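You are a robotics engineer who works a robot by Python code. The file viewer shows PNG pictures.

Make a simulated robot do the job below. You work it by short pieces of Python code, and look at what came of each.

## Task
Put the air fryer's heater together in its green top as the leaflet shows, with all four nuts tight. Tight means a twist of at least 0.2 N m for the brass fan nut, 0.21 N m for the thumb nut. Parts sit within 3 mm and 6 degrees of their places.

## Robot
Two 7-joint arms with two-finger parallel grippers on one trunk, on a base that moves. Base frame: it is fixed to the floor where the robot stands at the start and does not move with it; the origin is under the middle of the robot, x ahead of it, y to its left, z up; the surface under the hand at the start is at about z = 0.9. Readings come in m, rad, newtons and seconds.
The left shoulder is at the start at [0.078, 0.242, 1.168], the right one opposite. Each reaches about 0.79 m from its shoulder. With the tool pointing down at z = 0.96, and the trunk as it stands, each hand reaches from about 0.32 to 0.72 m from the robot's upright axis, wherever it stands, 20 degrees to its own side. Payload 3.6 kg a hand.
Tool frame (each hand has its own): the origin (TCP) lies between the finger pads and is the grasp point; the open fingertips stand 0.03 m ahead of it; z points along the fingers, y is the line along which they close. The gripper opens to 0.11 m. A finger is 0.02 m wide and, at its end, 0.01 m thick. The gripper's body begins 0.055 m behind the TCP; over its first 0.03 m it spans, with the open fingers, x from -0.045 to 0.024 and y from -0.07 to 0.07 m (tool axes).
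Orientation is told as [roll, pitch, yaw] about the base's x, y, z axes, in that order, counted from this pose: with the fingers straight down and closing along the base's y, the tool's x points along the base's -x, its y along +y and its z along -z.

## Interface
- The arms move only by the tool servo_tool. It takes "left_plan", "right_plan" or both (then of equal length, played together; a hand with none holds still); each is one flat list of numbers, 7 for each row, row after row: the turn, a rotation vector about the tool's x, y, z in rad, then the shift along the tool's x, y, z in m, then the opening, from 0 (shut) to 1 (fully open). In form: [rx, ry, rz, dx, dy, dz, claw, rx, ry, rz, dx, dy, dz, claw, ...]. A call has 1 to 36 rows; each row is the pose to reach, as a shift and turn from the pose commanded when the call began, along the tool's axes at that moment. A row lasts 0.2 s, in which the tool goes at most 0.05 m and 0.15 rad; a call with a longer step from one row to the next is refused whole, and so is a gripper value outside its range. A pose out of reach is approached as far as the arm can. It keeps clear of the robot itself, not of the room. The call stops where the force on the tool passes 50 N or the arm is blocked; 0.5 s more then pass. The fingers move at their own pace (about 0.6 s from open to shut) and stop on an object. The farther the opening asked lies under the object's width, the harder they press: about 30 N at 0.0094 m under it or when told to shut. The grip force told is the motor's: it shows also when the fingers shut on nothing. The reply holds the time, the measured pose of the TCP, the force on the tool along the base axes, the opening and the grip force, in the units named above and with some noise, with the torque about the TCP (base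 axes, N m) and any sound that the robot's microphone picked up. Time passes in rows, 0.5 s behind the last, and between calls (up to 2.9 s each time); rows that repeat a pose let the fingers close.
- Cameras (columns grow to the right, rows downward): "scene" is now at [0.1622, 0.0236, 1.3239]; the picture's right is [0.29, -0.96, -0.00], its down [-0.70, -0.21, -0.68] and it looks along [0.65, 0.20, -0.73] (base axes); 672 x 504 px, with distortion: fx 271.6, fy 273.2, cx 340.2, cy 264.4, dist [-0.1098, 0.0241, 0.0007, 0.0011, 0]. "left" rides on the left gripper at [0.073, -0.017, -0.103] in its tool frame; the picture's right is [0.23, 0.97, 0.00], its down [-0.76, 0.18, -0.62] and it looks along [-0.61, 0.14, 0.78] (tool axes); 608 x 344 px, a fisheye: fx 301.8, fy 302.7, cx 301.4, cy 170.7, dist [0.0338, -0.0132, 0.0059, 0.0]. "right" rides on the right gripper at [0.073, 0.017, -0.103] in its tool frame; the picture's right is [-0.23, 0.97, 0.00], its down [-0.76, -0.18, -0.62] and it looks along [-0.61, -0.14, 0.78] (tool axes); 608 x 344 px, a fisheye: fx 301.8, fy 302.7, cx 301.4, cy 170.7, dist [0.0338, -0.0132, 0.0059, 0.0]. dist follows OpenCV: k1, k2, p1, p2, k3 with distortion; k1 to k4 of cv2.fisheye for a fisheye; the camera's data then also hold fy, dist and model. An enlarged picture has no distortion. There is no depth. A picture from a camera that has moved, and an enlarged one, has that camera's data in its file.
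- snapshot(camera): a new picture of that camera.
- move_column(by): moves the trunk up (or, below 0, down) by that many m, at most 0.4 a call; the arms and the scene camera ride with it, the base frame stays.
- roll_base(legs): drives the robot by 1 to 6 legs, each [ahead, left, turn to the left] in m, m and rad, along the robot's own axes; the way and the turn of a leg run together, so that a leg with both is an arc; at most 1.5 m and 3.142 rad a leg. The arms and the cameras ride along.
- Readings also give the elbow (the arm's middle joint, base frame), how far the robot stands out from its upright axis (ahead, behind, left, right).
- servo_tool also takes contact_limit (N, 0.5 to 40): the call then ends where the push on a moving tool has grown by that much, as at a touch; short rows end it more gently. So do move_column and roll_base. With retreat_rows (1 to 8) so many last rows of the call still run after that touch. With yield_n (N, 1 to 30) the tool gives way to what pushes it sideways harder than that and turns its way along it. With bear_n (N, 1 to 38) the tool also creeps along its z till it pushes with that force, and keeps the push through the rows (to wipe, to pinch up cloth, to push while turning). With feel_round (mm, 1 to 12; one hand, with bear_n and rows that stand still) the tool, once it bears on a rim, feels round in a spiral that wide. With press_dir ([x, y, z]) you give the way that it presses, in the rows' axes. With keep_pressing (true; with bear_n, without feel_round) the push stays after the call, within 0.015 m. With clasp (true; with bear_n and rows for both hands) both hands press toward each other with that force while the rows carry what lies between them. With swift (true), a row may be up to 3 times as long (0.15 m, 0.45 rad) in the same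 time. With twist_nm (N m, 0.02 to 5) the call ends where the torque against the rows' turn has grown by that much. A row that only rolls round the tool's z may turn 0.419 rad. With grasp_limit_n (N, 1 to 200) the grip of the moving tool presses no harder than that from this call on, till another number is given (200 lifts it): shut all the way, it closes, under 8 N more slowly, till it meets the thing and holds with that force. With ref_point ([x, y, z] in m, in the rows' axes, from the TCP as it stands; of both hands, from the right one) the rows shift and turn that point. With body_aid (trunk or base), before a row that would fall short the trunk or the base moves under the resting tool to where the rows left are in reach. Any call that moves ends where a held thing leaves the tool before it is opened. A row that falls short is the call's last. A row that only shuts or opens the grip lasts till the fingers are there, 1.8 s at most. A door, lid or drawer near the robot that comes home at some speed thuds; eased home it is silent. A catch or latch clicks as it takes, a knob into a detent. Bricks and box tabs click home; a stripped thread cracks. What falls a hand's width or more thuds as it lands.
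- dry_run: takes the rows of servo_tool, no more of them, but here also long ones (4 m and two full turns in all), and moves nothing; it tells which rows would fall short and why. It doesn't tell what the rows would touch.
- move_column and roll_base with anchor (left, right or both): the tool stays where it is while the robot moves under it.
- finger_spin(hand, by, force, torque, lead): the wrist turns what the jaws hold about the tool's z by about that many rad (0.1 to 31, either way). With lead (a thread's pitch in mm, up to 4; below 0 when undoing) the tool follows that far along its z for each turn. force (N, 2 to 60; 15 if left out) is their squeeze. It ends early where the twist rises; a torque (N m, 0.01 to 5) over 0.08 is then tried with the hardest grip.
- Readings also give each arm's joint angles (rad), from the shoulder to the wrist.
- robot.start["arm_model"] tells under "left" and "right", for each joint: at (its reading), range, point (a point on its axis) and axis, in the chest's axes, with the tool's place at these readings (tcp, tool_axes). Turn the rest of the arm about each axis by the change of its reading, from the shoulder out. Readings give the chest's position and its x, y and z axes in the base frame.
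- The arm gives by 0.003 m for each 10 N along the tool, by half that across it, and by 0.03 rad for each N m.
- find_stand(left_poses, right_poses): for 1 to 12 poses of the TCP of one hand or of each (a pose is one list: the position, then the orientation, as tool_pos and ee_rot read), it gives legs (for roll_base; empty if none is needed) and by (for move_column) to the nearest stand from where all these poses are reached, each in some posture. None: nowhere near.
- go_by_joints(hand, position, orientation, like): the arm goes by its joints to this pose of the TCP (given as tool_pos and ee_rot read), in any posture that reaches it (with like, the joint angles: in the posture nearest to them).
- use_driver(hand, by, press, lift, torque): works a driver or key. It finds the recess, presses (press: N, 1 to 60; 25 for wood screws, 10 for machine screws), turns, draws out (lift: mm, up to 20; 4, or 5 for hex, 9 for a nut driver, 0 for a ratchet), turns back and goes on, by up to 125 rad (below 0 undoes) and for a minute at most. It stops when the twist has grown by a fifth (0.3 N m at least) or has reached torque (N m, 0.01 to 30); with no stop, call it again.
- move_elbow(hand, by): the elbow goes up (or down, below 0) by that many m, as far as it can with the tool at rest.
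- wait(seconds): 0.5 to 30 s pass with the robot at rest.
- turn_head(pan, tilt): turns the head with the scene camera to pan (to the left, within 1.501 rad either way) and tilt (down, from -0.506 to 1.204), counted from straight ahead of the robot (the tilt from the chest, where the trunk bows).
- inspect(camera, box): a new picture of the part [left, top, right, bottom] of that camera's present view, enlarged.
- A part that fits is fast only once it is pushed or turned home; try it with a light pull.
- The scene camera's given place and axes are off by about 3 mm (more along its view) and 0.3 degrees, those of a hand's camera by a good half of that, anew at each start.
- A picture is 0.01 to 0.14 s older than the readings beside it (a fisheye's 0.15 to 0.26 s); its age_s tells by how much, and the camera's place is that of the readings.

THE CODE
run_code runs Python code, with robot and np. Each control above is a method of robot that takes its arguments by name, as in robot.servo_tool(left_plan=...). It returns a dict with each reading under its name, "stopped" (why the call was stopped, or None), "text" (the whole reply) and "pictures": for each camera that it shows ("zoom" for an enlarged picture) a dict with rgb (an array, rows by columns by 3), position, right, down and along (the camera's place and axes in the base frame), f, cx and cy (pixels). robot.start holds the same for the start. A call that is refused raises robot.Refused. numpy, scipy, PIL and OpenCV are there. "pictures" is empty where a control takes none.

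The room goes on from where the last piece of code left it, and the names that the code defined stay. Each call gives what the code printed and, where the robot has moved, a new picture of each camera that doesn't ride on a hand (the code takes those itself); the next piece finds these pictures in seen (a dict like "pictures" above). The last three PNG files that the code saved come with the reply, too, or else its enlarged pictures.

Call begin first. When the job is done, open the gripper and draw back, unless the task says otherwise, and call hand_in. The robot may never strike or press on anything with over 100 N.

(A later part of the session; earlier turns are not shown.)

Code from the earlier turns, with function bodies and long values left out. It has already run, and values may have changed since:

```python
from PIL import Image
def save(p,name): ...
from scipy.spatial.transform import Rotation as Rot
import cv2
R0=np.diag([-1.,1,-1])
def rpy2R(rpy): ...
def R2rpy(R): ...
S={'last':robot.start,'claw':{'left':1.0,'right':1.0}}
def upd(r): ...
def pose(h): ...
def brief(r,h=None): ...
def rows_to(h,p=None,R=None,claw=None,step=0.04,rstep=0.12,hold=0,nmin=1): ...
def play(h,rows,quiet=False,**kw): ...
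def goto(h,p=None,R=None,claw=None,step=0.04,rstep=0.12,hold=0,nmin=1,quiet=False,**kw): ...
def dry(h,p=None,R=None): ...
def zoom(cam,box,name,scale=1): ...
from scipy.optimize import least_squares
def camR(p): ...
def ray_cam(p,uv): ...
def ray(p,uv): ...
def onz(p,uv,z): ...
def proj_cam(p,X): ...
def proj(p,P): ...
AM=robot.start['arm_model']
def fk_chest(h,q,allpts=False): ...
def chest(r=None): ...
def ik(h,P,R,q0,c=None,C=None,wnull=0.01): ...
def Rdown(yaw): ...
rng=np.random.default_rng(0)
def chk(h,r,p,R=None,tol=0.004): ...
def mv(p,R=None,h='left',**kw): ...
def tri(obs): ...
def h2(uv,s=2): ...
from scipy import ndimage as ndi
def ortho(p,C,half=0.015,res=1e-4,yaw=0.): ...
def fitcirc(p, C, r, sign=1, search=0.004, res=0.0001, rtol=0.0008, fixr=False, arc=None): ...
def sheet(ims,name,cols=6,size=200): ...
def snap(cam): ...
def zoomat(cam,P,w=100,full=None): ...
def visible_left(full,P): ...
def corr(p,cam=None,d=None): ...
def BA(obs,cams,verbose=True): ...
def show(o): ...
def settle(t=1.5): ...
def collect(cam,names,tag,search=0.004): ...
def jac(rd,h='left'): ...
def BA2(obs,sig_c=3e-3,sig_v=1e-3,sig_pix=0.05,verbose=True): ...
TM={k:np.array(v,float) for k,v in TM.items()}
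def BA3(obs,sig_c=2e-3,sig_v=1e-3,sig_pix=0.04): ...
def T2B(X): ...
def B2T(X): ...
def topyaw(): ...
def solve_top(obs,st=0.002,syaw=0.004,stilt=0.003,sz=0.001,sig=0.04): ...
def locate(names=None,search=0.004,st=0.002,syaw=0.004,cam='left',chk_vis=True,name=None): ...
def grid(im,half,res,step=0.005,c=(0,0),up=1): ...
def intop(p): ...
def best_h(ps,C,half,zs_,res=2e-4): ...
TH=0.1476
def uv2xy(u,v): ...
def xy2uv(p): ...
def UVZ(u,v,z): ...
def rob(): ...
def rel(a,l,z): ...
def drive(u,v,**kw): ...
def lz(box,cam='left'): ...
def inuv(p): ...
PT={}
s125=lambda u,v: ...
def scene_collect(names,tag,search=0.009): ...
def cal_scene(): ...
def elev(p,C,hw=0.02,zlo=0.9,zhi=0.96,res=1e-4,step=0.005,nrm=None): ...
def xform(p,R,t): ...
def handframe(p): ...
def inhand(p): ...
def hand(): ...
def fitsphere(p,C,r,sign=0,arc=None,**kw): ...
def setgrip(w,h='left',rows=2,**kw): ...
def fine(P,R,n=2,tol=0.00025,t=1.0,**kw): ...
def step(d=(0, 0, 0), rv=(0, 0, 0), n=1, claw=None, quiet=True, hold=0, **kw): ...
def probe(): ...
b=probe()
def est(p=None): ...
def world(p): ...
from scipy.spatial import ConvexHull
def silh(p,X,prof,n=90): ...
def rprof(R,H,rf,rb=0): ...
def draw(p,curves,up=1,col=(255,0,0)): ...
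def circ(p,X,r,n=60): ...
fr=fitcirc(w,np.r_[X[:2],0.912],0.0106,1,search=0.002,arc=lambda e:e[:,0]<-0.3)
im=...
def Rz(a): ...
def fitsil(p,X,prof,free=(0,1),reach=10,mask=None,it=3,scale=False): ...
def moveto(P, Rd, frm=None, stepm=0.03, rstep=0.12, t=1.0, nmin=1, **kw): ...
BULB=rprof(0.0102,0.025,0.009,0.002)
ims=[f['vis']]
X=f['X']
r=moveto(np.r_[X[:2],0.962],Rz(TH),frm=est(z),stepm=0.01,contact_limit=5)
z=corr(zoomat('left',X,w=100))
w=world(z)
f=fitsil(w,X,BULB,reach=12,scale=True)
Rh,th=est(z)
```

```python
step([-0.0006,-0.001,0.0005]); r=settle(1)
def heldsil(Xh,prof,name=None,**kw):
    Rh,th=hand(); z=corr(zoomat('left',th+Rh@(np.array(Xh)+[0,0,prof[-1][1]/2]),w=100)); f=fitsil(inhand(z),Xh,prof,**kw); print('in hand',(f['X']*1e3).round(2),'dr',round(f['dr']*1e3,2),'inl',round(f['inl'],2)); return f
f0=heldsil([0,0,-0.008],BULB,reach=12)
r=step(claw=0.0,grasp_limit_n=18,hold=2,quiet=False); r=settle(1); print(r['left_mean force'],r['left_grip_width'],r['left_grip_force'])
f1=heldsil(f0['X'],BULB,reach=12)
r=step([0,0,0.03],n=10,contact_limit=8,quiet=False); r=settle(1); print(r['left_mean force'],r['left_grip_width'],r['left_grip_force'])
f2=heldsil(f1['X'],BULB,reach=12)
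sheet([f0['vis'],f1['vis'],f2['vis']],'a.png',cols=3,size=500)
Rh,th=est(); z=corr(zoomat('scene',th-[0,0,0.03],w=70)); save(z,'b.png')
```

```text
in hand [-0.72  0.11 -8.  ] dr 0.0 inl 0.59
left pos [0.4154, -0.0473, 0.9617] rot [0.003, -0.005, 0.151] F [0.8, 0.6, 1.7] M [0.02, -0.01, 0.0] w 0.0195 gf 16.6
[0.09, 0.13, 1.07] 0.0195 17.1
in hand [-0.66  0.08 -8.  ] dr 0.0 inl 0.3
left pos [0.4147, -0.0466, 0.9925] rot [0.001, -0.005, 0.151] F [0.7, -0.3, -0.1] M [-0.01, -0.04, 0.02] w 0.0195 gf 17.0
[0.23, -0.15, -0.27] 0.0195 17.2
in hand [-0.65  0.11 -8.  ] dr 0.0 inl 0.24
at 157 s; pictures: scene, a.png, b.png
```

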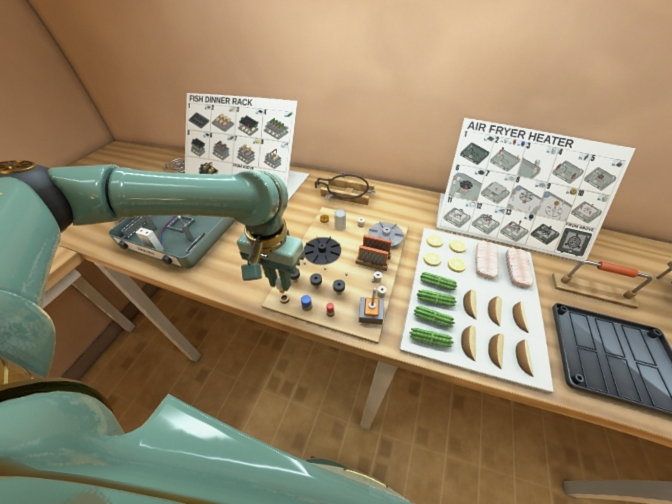

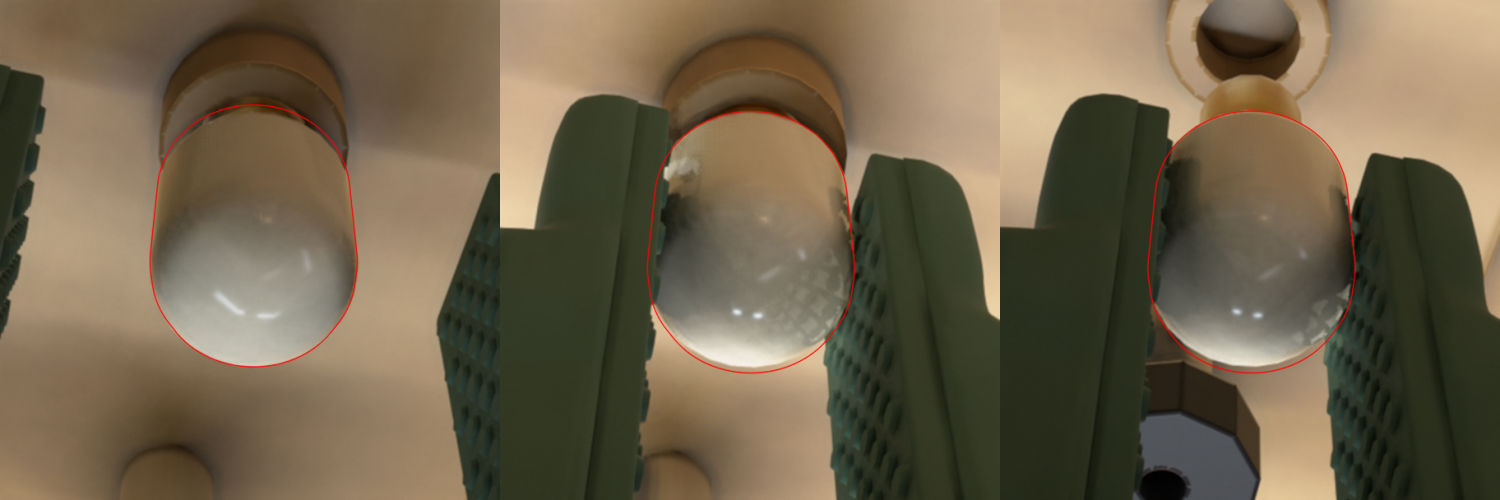

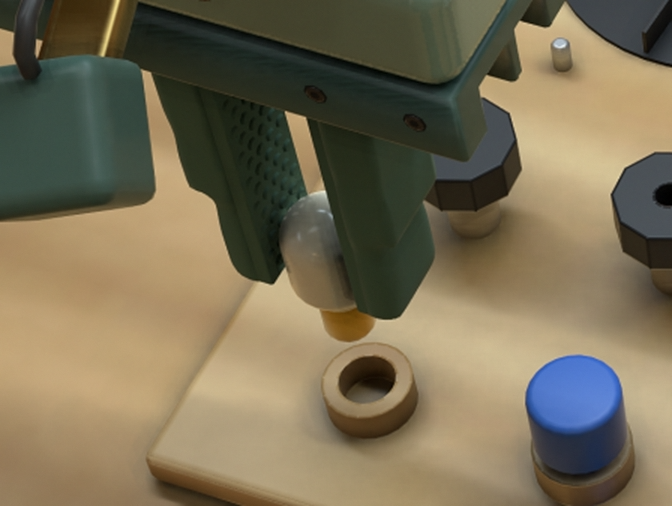

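```python
def zheld(Xh,w=100):
    Rh,th=hand(); return inhand(corr(zoomat('left',th+Rh@np.array(Xh),w=w)))
zp=zheld([0,0,-0.045])
fp=fitcirc(zp,np.array([-0.0007,0.0001,-0.049]),0.0058,0,search=0.002,arc=lambda e:e[:,0]<-0.45); print({k:v for k,v in fp.items() if k!='vis'})
ims=[zp['rgb'],fp['vis']]
def lift(z_=1.12,**kw):
    Rh,th=est(); return moveto([th[0],th[1],z_],Rh,t=0,**kw)
lift()
def travel(u,v,a=0.47,l=0.22,z=1.12,yaw=None):
    Rh,th=est()
    moveto(rel(a,l,z),Rh if yaw is None else Rz(yaw),t=0,stepm=0.04)
    return drive(u,v)
travel(0.03,0.115,yaw=TH)
r=upd(robot.turn_head(pan=0.35,tilt=0.85))
moveto(T2B([0.03,-0.06,0.16]),Rz(TH),t=2)
locate(name='b.png'); print(S['last']['left_joint angles'])
sheet(ims+[snap('left')['rgb']],'a.png',cols=3,size=500)
```

```text
{'X': array([-1.12936199e-03, -7.24382846e-05, -4.90000000e-02]), 'r': np.float64(0.005736002397598214), 'uv': array([307.43077564, 284.51449248]), 'rms': np.float64(8.173786177413967e-05), 'n': 0.96, 'score': np.float64(0.8846235827345111)}
drive -> [0.032  0.1088] 0.135 stands out [0.524, 0.283, 0.514, 0.569]
left pos [0.4499, 0.3953, 1.1204] rot [-0.006, 0.0, 0.145] F [0.3, 0.7, -0.1] M [-0.01, 0.0, 0.01] w 0.0195 gf 17.3
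locate ['red', 'bulb', 'tipL'] shift mm [-0.24  0.16 -0.52] tilt/yaw mrad [-2.  -0.7 -1. ] maxres 0.01 t [0.4841 0.3908 0.9463]
[1.798, 0.499, -1.672, 1.433, 2.299, -1.885, 1.538]
at 167 s; pictures: scene, b.png, a.png
```

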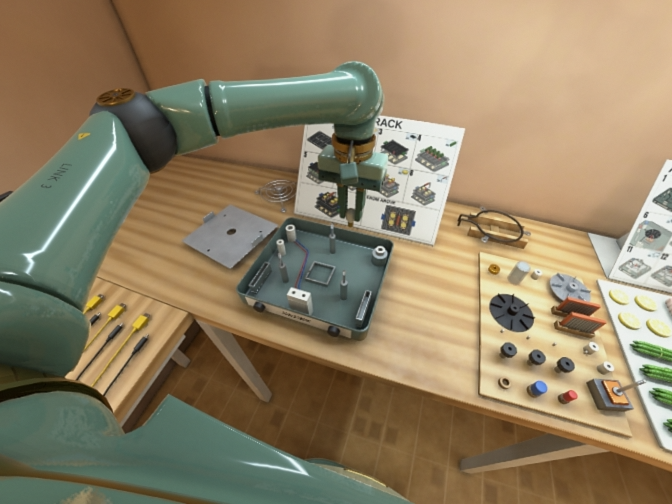

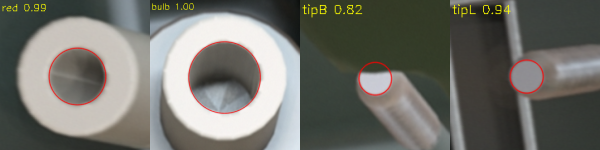

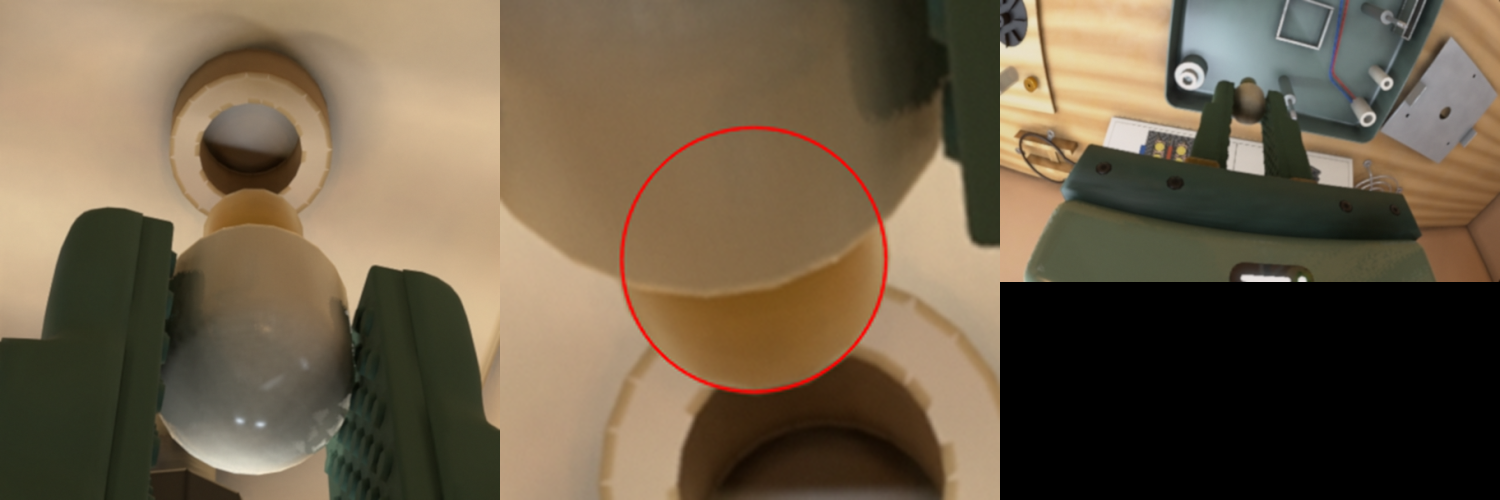

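```python
def see(X,r,sign,arc=None,search=0.003,w=100,fixr=True,rtol=0.0002):
    z=corr(zoomat('left',X,w=w)); wz=world(z); frm=est(z)
    f=fitcirc(wz,np.array(X),r,sign,search=search,arc=arc,fixr=fixr,rtol=rtol)
    f['frm']=frm; f['Xh']=(f['X']-frm[1])@frm[0]; f['pic']=wz
    return f
def near(yaw,c=-0.2): return lambda e:(e@np.array([np.cos(yaw),np.sin(yaw)]))<c
def align(X,r,sign,Xh,gap,yaw,arc=None,tol=0.0003,n=4,ims=None,**kw):
    # bring the held point Xh (hand frame) to gap above the seen circle at X
    X=np.array(X,float)
    for i in range(n+1):
        f=see(X,r,sign,arc,**kw); Rh,th=f['frm']; e=f['X']+[0,0,gap]-(th+Rh@Xh)
        print(' align err mm',(e@Rz(yaw)*1e3).round(2),'score %.2f n %.2f'%(f['score'],f['n']),'tilt',(Rot.from_matrix(Rz(yaw).T@Rh).as_rotvec()*1e3).round(0))
        if ims is not None: ims.append(f['vis'])
        if f['score']<0.55: print('poor fit'); return f
        if i==n or (np.linalg.norm(e[:2])<tol and abs(e[2])<0.0015): break
        if abs(e[2])<0.0015: e[2]=0
        rv=Rot.from_matrix(Rh.T@Rz(yaw)).as_rotvec()
        if np.linalg.norm(rv)<0.006: rv*=0
        d=Rh.T@e-np.cross(rv,Xh)
        r_=step(d,rv,n=max(1,int(np.ceil(np.linalg.norm(d)/0.004))),contact_limit=4)
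        if r_['stopped']: print('STOP',r_['stopped']); settle(1); return f
        settle(1)
    return f
Xh=np.array([-0.0009,0.0,-0.049]); Xt=T2B(TM['bulb'])
moveto(Xt+[0,0,0.06]-Rz(TH)@Xh,Rz(TH),t=0)
moveto(Xt+[0,0,0.015]-Rz(TH)@Xh,Rz(TH),t=1.5,stepm=0.01)
ims=[]
f=align(Xt,0.00635,1,Xh,0.008,TH,near(TH,-0.3),ims=ims)
sheet(ims+[f['pic']['rgb']],'a.png',cols=6,size=280)
z=corr(zoomat('scene',Xt+[0,0,0.01],w=60)); save(z,'b.png')
```

```text
align err mm [-1.46  0.47 -8.35] score 1.00 n 1.00 tilt [-3. -3. -2.]
 align err mm [ 1.61  0.39 -0.82] score 0.88 n 0.90 tilt [-4. -2. -2.]
 align err mm [-0.24 -0.07  0.14] score 0.93 n 0.90 tilt [-4. -3. -3.]
at 175 s; pictures: scene, a.png, b.png
```

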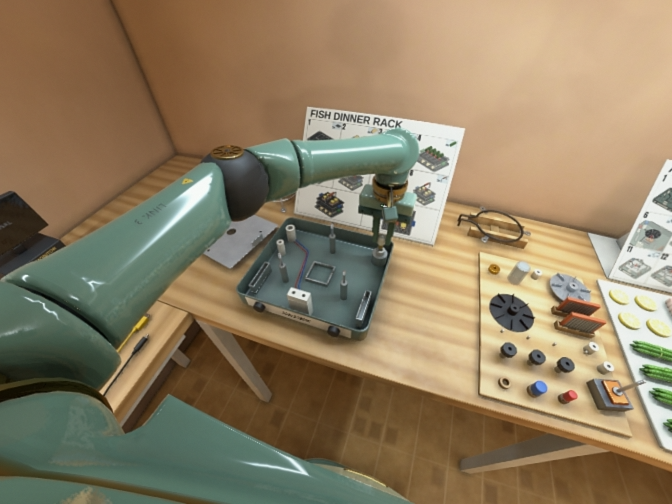

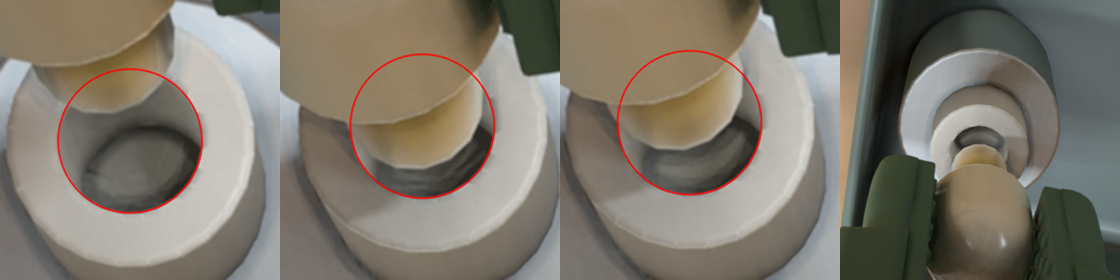

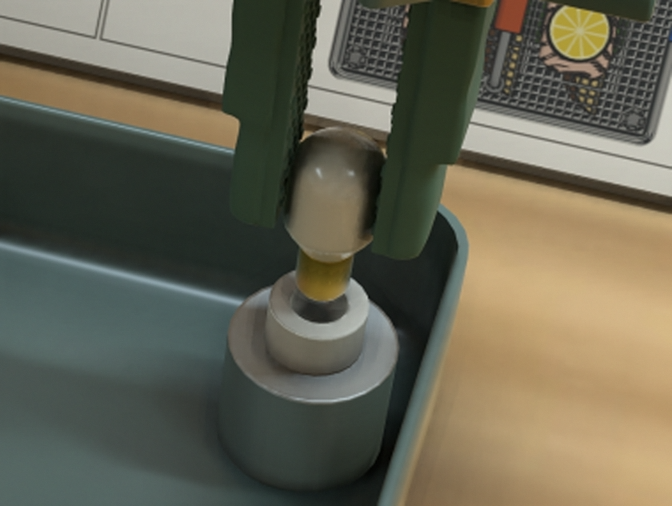

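```python
def down(d,lim=4,row=0.001,t=0.6,**kw):
    n=int(np.clip(np.ceil(abs(d)/row),1,36)); r=step([0,0,-d],n=n,contact_limit=lim,**kw)
    ex=[l for l in r['text'].split('\n') if l.split(':')[0] not in r or 'sound' in l or 'heard' in l]
    r2=settle(t); Rh,th=est()
    print('down: stop=',r['stopped'],ex,'| z',round(th[2],4),'F',r2['left_mean force'],'M',r2['left_moment'],'w',r2['left_grip_width']); return r
down(0.005)
f=see(Xt,0.00635,1,near(TH,-0.3)); print((f['Xh']-Xh)*1e3,f['score']); ims=[f['vis']]
down(0.010)
ims.append(zoomat('left',Xt)['rgb']); ims.append(zoomat('scene',Xt+[0,0,0.01],w=60)['rgb'])
sheet(ims,'a.png',cols=3,size=500)
```

```text
down: stop= None [] | z 0.9991 F [0.15, 0.05, 0.56] M [-0.06, 0.02, 0.01] w 0.0195
[ 0.05739864 -0.10424278 -3.42368378] 0.9352433854905003
down: stop= None [] | z 0.989 F [-0.93, -0.26, -0.16] M [0.0, 0.05, -0.05] w 0.0195
at 180 s; pictures: scene, a.png
```

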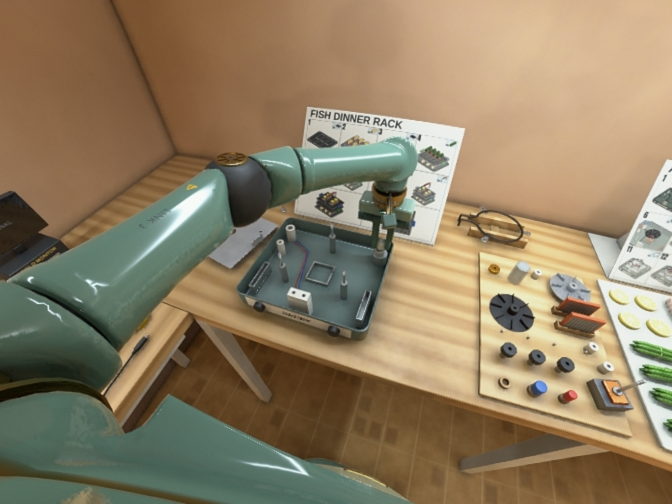

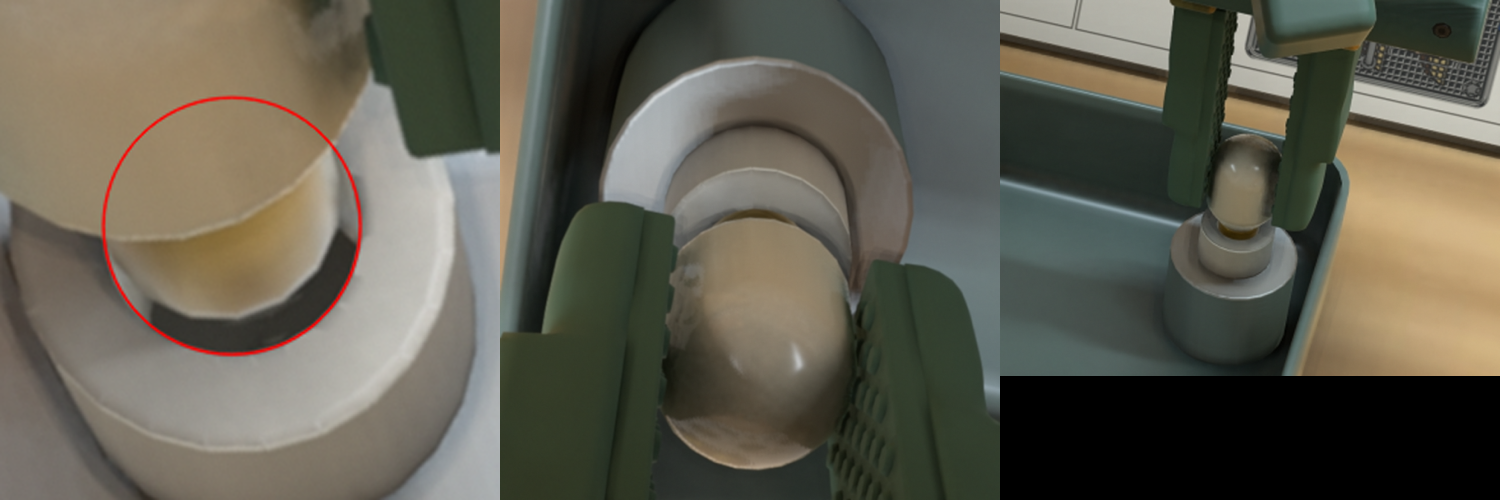

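```python
r=down(0.012,lim=4,row=0.0005); print(r['text'])
ims=[zoomat('left',Xt)['rgb'],zoomat('scene',Xt+[0,0,0.01],w=60)['rgb']]
sheet(ims,'a.png',cols=3,size=560)
```

```text
down: stop= stopped in row 6 (left hand): the force on the tool changed by as much as was asked; the commanded pose now lies on the row's line, as far along as the tool got ['heard: snap'] | z 0.9871 F [-2.63, -2.08, 1.17] M [-0.03, 0.06, -0.02] w 0.0195
time_s: 181.8
left_tool_pos: [0.5934, 0.2843, 0.9879]
left_ee_rot: [-0.002, -0.002, 0.145]
left_contact_force: [-2.7, -1.9, 1.6]
left_moment: [-0.02, 0.06, -0.03]
left_grip_width: 0.0195
left_grip_force: 17.1
left_joint angles: [1.536, 0.147, -1.644, 0.852, 2.061, -1.707, 1.239]
left_elbow: [0.3419, 0.4167, 1.2244]
right_tool_pos: [0.3934, -0.1479, 1.2903]
right_ee_rot: [0.001, -0.008, 0.127]
right_contact_force: [-1.0, 0.0, -0.1]
right_moment: [0.01, -0.01, 0.01]
right_grip_width: 0.11
right_grip_force: 0.0
right_joint angles: [2.976, 0.99, -2.405, 2.033, -1.562, 2.025, -3.025]
right_elbow: [0.199, -0.3597, 1.4363]
left joints allow a turn about the tool's z of: [4.189, -2.094]
trunk travel left (down, up): [-0.377, 0.386]
robot x, y, heading: [0.0157, 0.112, 0.135]
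stands out: [0.651, 0.283, 0.327, 0.57]
chest position: [0.0467, 0.1145, 1.2641]
chest axes: [[0.9869, 0.1356, -0.0873], [-0.136, 0.9907, 0.0005], [0.0865, 0.0114, 0.9962]]
head pan, tilt: [0.349, 0.85]
heard: snap
stopped in row 6 (left hand): the force on the tool changed by as much as was asked; the commanded pose now lies on the row's line, as far along as the tool got
at 182 s; pictures: scene, a.png
```

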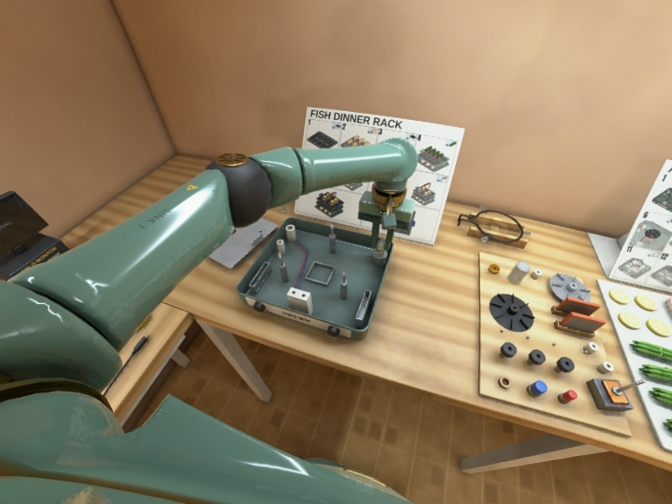

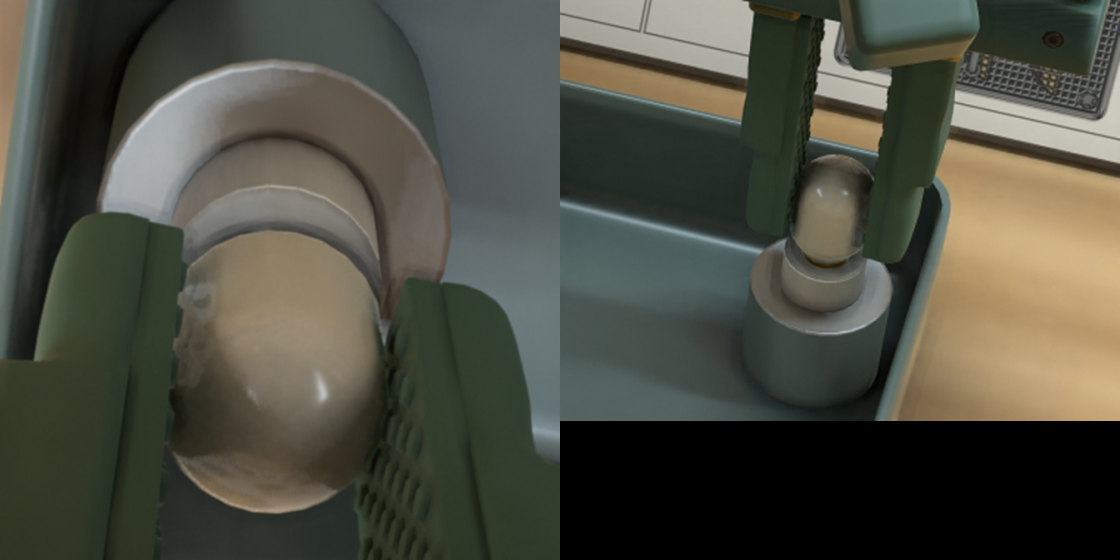

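```python
r=down(0.004,lim=6,row=0.0003)
f=see(Xt,0.0105,0,near(TH,-0.3),search=0.002,fixr=False,rtol=0.001); print(f['Xh']*1e3,f['r']); ims=[f['vis']]
r=down(-0.002,lim=7,row=0.0003)
r=down(-0.001,lim=3,row=0.0003)
f=see(Xt,0.0105,0,near(TH,-0.3),search=0.002,fixr=False,rtol=0.001); print(f['Xh']*1e3,f['r']); ims.append(f['vis'])
ims+=[zoomat('left',Xt)['rgb'],zoomat('scene',Xt+[0,0,0.01],w=60)['rgb']]
sheet(ims,'a.png',cols=4,size=420)
```

```text
down: stop= stopped in row 12 (left hand): the force on the tool changed by as much as was asked; the commanded pose now lies on the row's line, as far along as the tool got [] | z 0.9878 F [-4.14, -0.82, 1.38] M [0.0, 0.1, 0.02] w 0.0195
[ -0.26087258   0.06766958 -41.15278138] 0.010736383167481408
down: stop= None [] | z 0.9878 F [-2.31, -2.13, -2.79] M [0.02, 0.08, -0.04] w 0.0195
down: stop= stopped in row 4 (left hand): the force on the tool changed by as much as was asked; the commanded pose now lies on the row's line, as far along as the tool got [] | z 0.9878 F [-1.62, -0.27, -1.67] M [0.03, 0.06, -0.03] w 0.0195
[ -0.0541494    0.10967986 -41.13345128] 0.010908222707847236
at 190 s; pictures: scene, a.png
```

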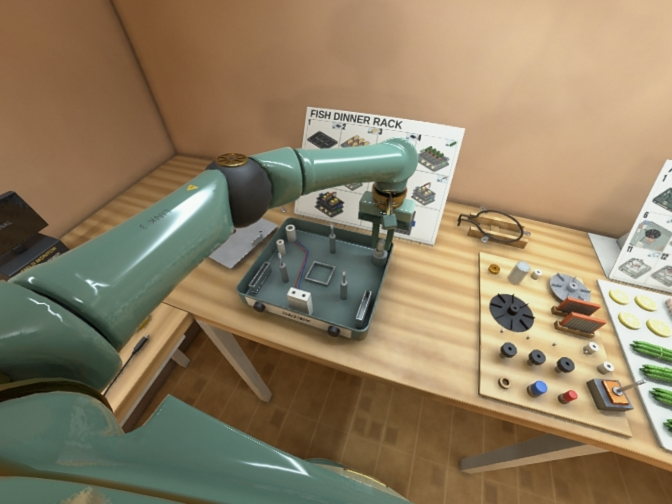

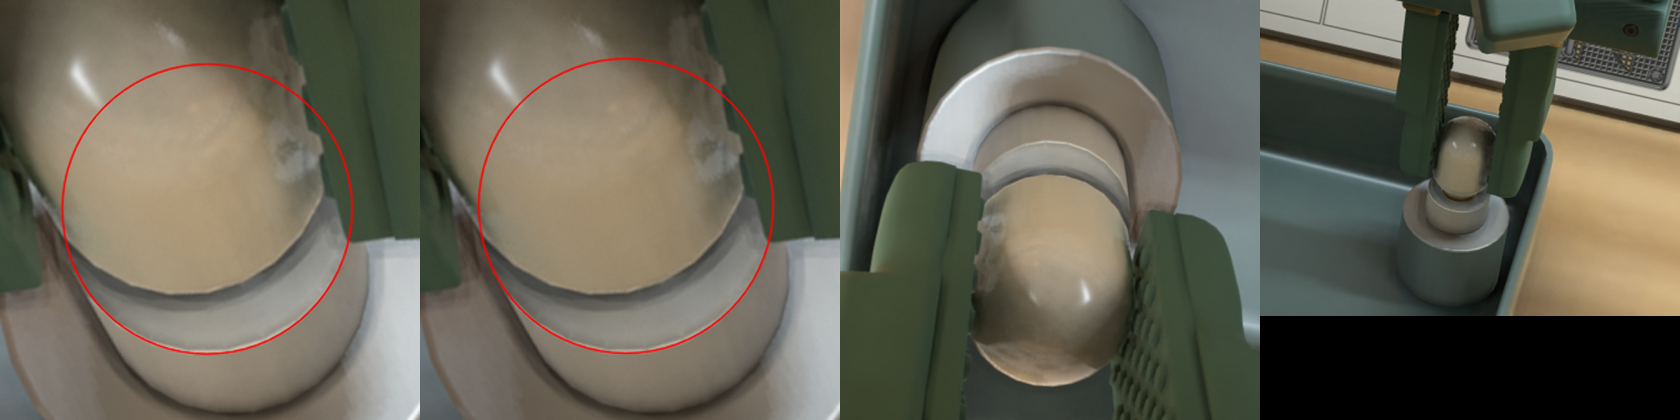

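```python
def release(w,up=0.05,rows=3):
    r=step(claw=w/0.11,hold=rows-1); 
    if 'heard' in r['text']: print([l for l in r['text'].split('\n') if 'heard' in l])
    r=step([0,0,up],n=int(np.ceil(up/0.01)),contact_limit=6)
    print('released',r['stopped'],r['left_grip_width'],[l for l in r['text'].split('\n') if 'heard' in l]); return r
release(0.04); lift(); settle(1)
save(zoomat('scene',Xt+[0,0,0.01],w=60),'b.png')
travel(-0.02,-0.38,yaw=TH)
PT['red']=np.r_[PT['red'][:2],0.944]
moveto(PT['red']+[0,0,0.11],Rz(TH),t=0,claw=0.04/0.11)
moveto(PT['red']+[0,0,0.05],Rz(TH),t=1.5,stepm=0.015)
RED=rprof(0.0077,0.020,0.002,0.001); BLUE=rprof(0.0107,0.018,0.002,0.001)
z=corr(zoomat('left',PT['red']-[0,0,0.01],w=100)); f=fitsil(world(z),PT['red'],RED,reach=20,scale=True,it=4); print(xy2uv(f['X']),f['dr'],f['inl'])
Image.fromarray(f['vis']).save('a.png')
```

```text
released None 0.0394 []
drive -> [-0.0211 -0.3817] 0.129 stands out [0.525, 0.282, 0.512, 0.569]
left pos [0.4721, -0.0979, 1.1188] rot [0.001, 0.002, 0.144] F [-0.2, -0.4, 0.0] M [-0.01, 0.02, -0.01] w 0.0394 gf 0.1
[ 0.40424734 -0.21794565] -2.2545943170066165e-05 0.8934426229508197
at 205 s; pictures: scene, b.png, a.png
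```

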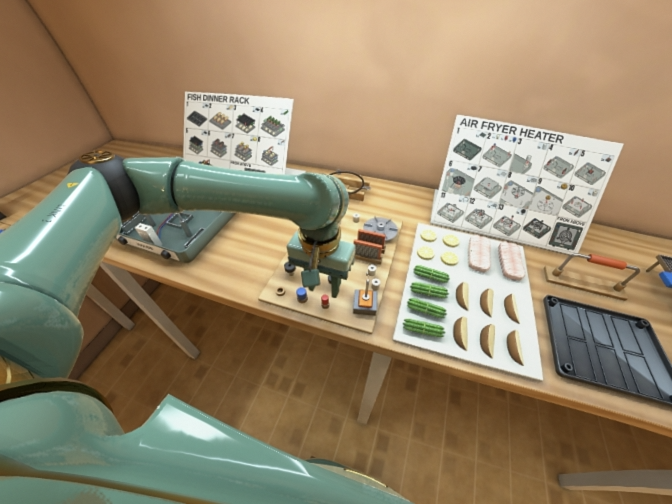

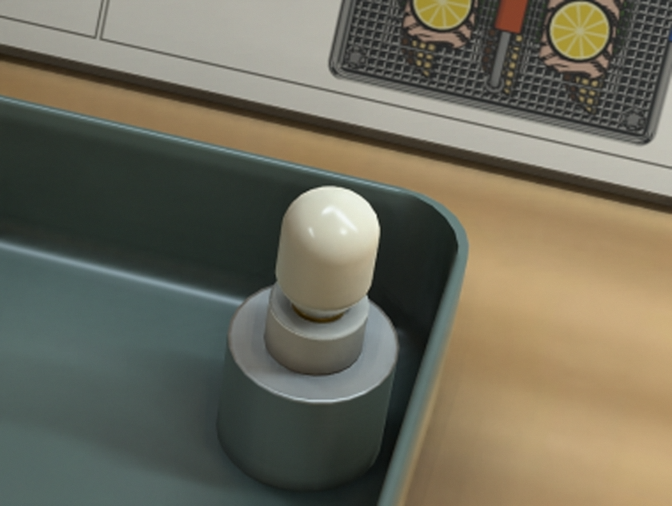

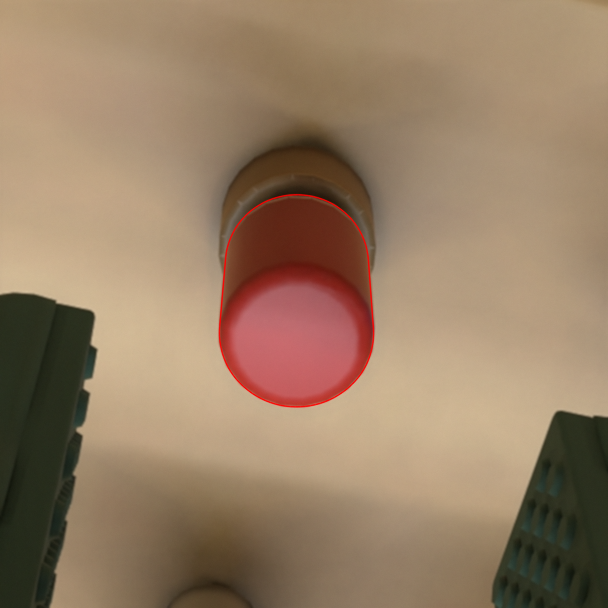

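```python
def sil_meas(prof):
    def m(X):
        z=corr(zoomat('left',np.array(X)+[0,0,prof[-1][1]/2],w=100)); f=fitsil(world(z),X,prof,reach=16,it=4); f['frm']=est(z); f['q']=f['inl']; return f
    return m
def circ_meas(r,sign,arc=None,search=0.003,w=100):
    def m(X):
        f=see(X,r,sign,arc,search=search,w=w); f['q']=f['score']; return f
    return m
def approach(X,meas,ztcp,yaw,off=(0,0),tolx=0.0008,toly=0.0004,qmin=0.4):
    # from a hover: go down round the part whose top centre is X
    X=np.array(X,float); ims=[]
    for i in range(5):
        f=meas(X); ims.append(f['vis']); Rh,th=f['frm']
        if f['q']<qmin: print('poor fit',f['q']); return None,ims
        X=f['X']; P=np.r_[X[:2]-(Rz(yaw)@[off[0],off[1],0])[:2],ztcp]; e=(P-th)@Rz(yaw)
        print(' approach err',(e*1e3).round(2),'q %.2f'%f['q'])
        if (abs(e[0])<tolx and abs(e[1])<toly and abs(e[2])<0.0012) or i==4: break
        if abs(e[2])<0.0012: P[2]=th[2]
        r=moveto(P,Rz(yaw),frm=f['frm'],stepm=0.005,contact_limit=4)
        if r['stopped']: return None,ims
    Xh=(X-th)@Rh; print('part top in hand',(Xh*1e3).round(2),'uv',xy2uv(X).round(4)); return Xh,ims
def grip(N=20):
    r=step(claw=0.0,grasp_limit_n=N,hold=2); r=settle(0.7); print('grip w',r['left_grip_width'],'N',r['left_grip_force'],'F',r['left_mean force'],'M',r['left_moment']); return r
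def pull(d=0.03,lim=8):
    r=step([0,0,d],n=int(np.ceil(d/0.003)),contact_limit=lim); s_=r['stopped']; hd=[l for l in r['text'].split('\n') if 'heard' in l]; r=settle(1); print('lift',s_,hd,'w',r['left_grip_width'],'F',r['left_mean force'],'M',r['left_moment']); return r
Xh,ims=approach(f['X'],sil_meas(RED),0.958,TH)
if Xh is not None:
    grip(20); pull()
    f2=heldsil(Xh,RED,reach=10); ims.append(f2['vis'])
    zp=zheld([0,0,-0.045]); fp=fitcirc(zp,np.r_[f2['X'][:2],Xh[2]-0.032],0.004,0,search=0.0015,arc=near(0,-0.45)); print({k:v for k,v in fp.items() if k!='vis'}); ims.append(fp['vis'])
    Rh,th=est(); save(zoomat('scene',th-[0,0,0.03],w=60),'b.png')
sheet(ims,'a.png',cols=5,size=330)
```

```text
approach err [ -1.1   -0.89 -36.2 ] q 0.88
 approach err [-0.66  0.65  0.23] q 0.85
 approach err [ 1.03 -0.48  0.51] q 0.83
 approach err [-0.56  0.4   0.79] q 0.70
 approach err [ 0.26 -0.65  0.33] q 0.80
part top in hand [  0.26  -0.52 -13.67] uv [ 0.4045 -0.2174]
grip w 0.0146 N 18.0 F [0.18, 0.35, -0.31] M [-0.02, 0.0, 0.02]
lift None [] w 0.0146 F [-0.03, -0.03, -0.2] M [0.04, 0.02, -0.01]
in hand [  0.95  -0.06 -13.67] dr 0.0 inl 0.37
{'X': array([ 0.00174484,  0.00012893, -0.04567075]), 'r': np.float64(0.0038436659966933897), 'uv': array([302.83313411, 328.0940345 ]), 'rms': np.float64(3.4731422645524064e-05), 'n': 1.0, 'score': np.float64(0.9730958981062418)}
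at 219 s; pictures: scene, b.png, a.png
```

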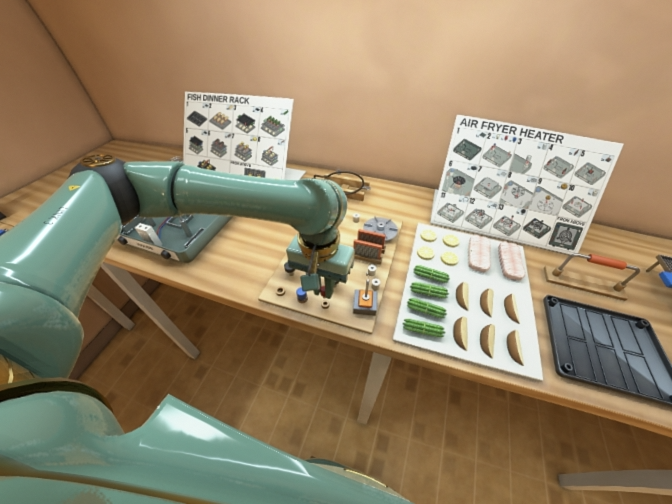

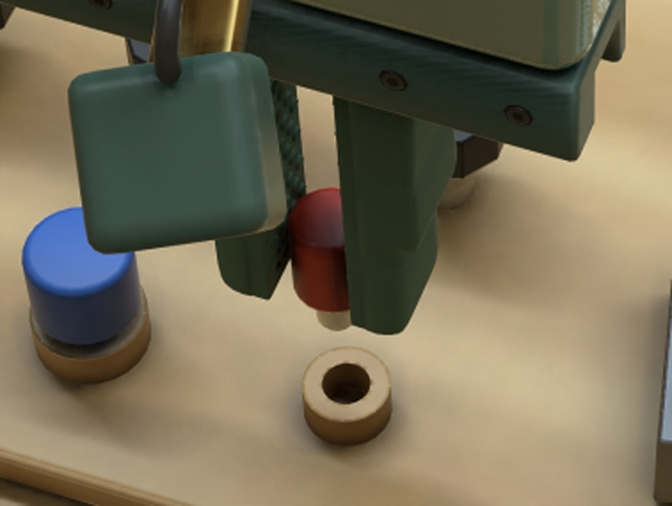

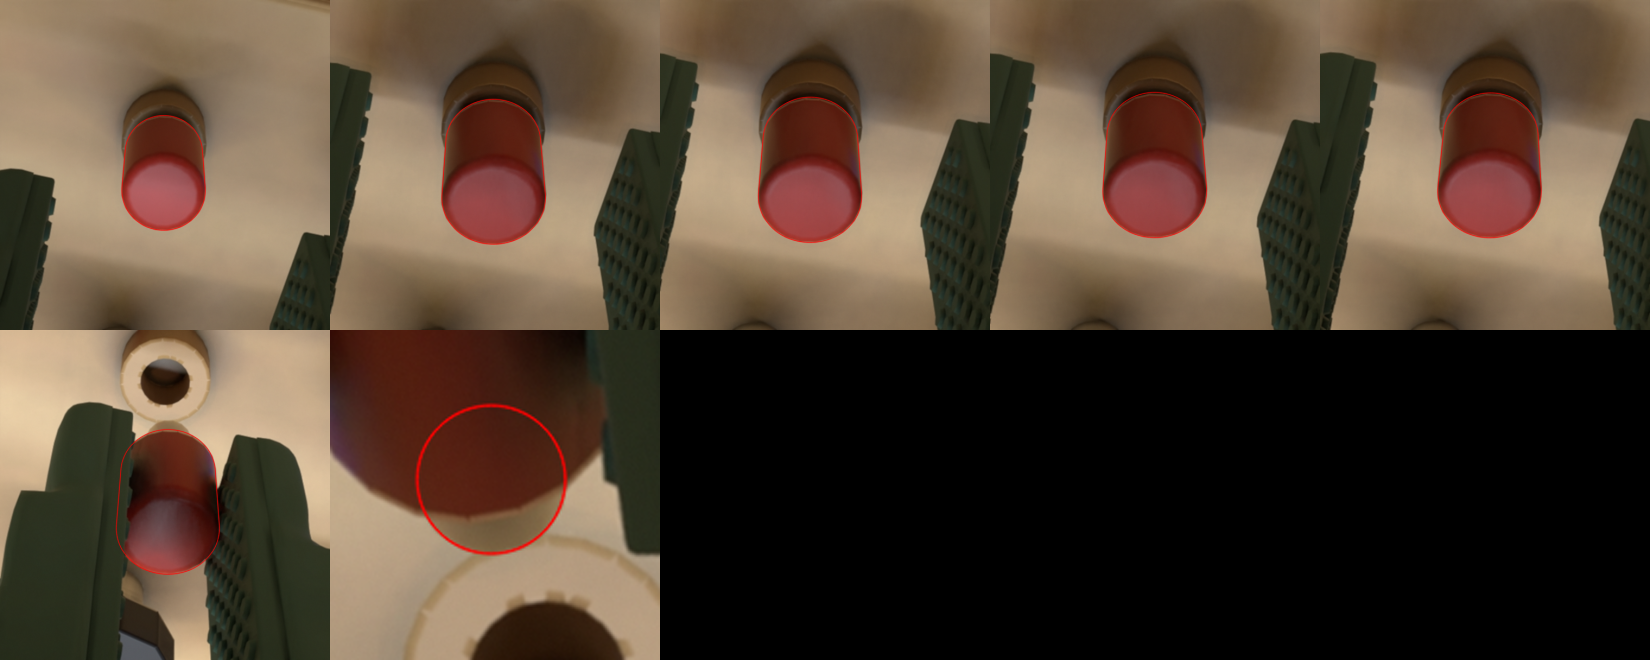

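```python
lift()
def Rside(pitchup=0.14,yaw=0.):
    h=rob()[2]; zt=np.array([0,np.cos(pitchup),np.sin(pitchup)]); xt=np.array([0,-np.sin(pitchup),np.cos(pitchup)])
    return Rz(h+yaw)@np.array([xt,np.cross(zt,xt),zt]).T
c,C=chest(); rg=np.array(AM['right']['range'])
for P in [rel(0.46,-0.09,1.09)]:
    sols=[]
    for k in range(20):
        q,e,m=ik('right',P,Rside(),rng.uniform(rg[:,0],rg[:,1]),c,C)
        if e<2e-3 and not any(np.abs(q-s).max()<0.3 for s,_ in sols): sols.append((q,m))
    for q,m in sols:
        pts=fk_chest('right',q,True)[2]
        print(q.round(2),round(m,2),'elbow',((c+C@pts[3]-rel(0,0,0))@Rz(rob()[2])).round(2),'wrist',((c+C@pts[5]-rel(0,0,0))@Rz(rob()[2])).round(2))
print(S['last']['right_joint angles'],R2rpy(Rside()))
```

```text
[ 1.47  0.84 -1.96  1.64 -2.36 -1.08  1.05] 0.5 elbow [ 0.28 -0.45  1.21] wrist [ 0.46 -0.28  1.06]
[ 0.91  0.83 -1.15  1.64 -0.46  1.01 -2.13] 0.87 elbow [ 0.23 -0.45  1.11] wrist [ 0.46 -0.28  1.06]
[ 0.45  0.38 -0.27  1.64  2.51 -1.48  2.29] 0.35 elbow [ 0.19 -0.35  1.  ] wrist [ 0.46 -0.28  1.06]
[ 0.46  0.4  -0.3   1.64 -1.45  1.45 -1.71] 0.81 elbow [ 0.19 -0.36  1.  ] wrist [ 0.46 -0.28  1.06]
[ 0.59  0.63 -0.62  1.64 -1.03  1.19 -1.82] 0.87 elbow [ 0.2  -0.41  1.04] wrist [ 0.46 -0.28  1.06]
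[2.976, 0.99, -2.405, 2.033, -1.562, 2.025, -3.025] [3.14159265 1.43079633 1.69979633]
at 221 s; pictures: scene
```

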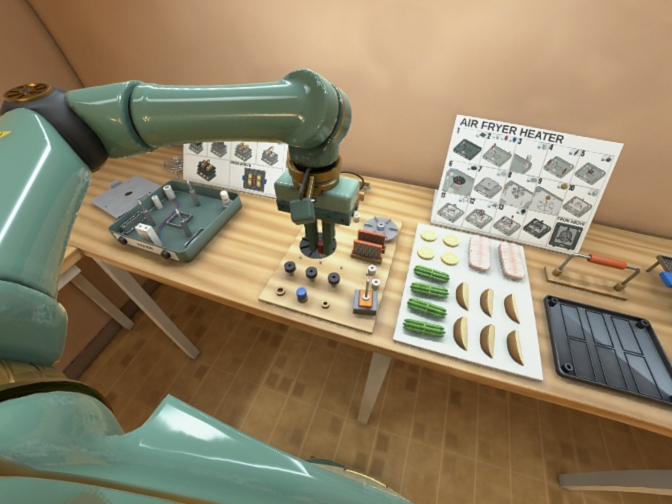

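```python
moveto(rel(0.47,0.22,1.14),Rz(TH),t=0)
P=rel(0.46,-0.10,1.13); R=Rside(0.05)
q,e,m=ik('right',P,R,np.array([1.0,0.85,-1.3,1.64,-0.2,1.0,-2.3]),wnull=0.001); print(q,e,m)
r=upd(robot.go_by_joints(hand='right',position=[float(x) for x in P],orientation=[float(x) for x in R2rpy(R)],like=[float(x) for x in q])); brief(r); r=settle(2); print(r['right_joint angles'],r['right_elbow'])
p=snap('right'); Image.fromarray(p['rgb']).resize((1216,688),Image.LANCZOS).save('a.png')
```

```text
[ 0.9697961   0.89498322 -1.0815526   1.74776526 -0.59649248  0.95130161
 -1.87616449] 2.2485499026405728e-05 0.765504737414114
left pos [0.4725, -0.101, 1.1403] rot [0.002, 0.001, 0.144] F [-0.6, -0.3, -0.1] M [-0.01, 0.0, 0.02] w 0.0146 gf 18.0
right pos [0.5035, -0.4192, 1.1304] rot [-3.137, 1.523, 1.704] F [0.2, 0.1, 0.4] M [-0.02, -0.01, 0.0] w 0.11 gf 0.0
[1.005, 0.904, -1.141, 1.74, -0.545, 0.946, -1.92] [0.3284, -0.8181, 1.144]
at 228 s; pictures: scene, a.png
```

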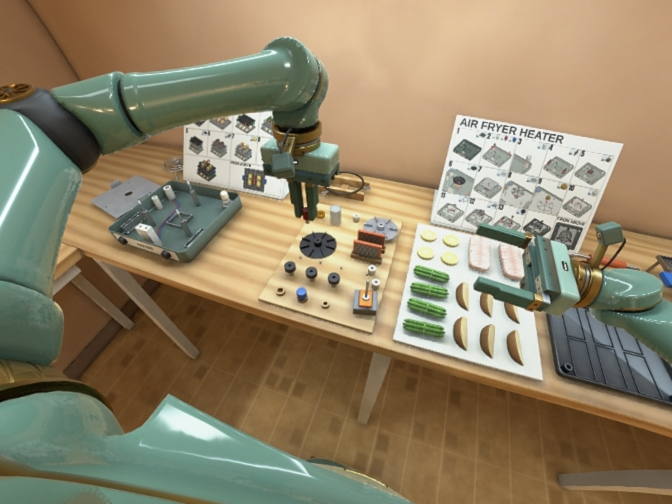

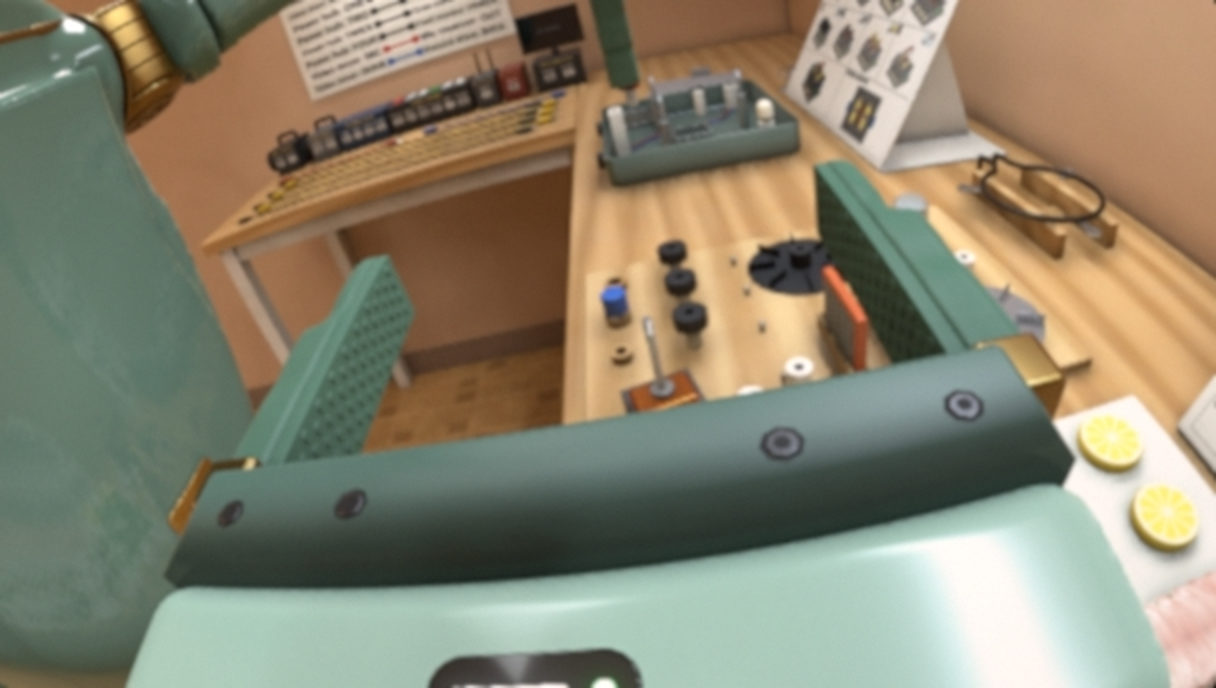

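```python
def present(z=1.19,l=0.10,yaw=0.):
    moveto(rel(0.477,l,z),Rz(rob()[2]+yaw),t=1.5,stepm=0.04)
def sideview(hw=0.02,zlo=-0.06,zhi=0.0,res=0.6e-4,w=100,y=0.,x=0.,step=0.005):
    Rh,th=est(); z=corr(zoomat('right',th+Rh@[x,y,(zlo+zhi)/2],w=w)); q=xform(z,Rh,th)
    S['side']=q
    return elev(q,[x,y,0],hw,zlo,zhi,res,step=step,nrm=[0,1])
present()
im=sideview(); Image.fromarray(im).save('a.png'); print(S['side']['position'])
```

```text
[-0.0028602  -0.30432118  0.00605086]
at 231 s; pictures: scene, a.png
```

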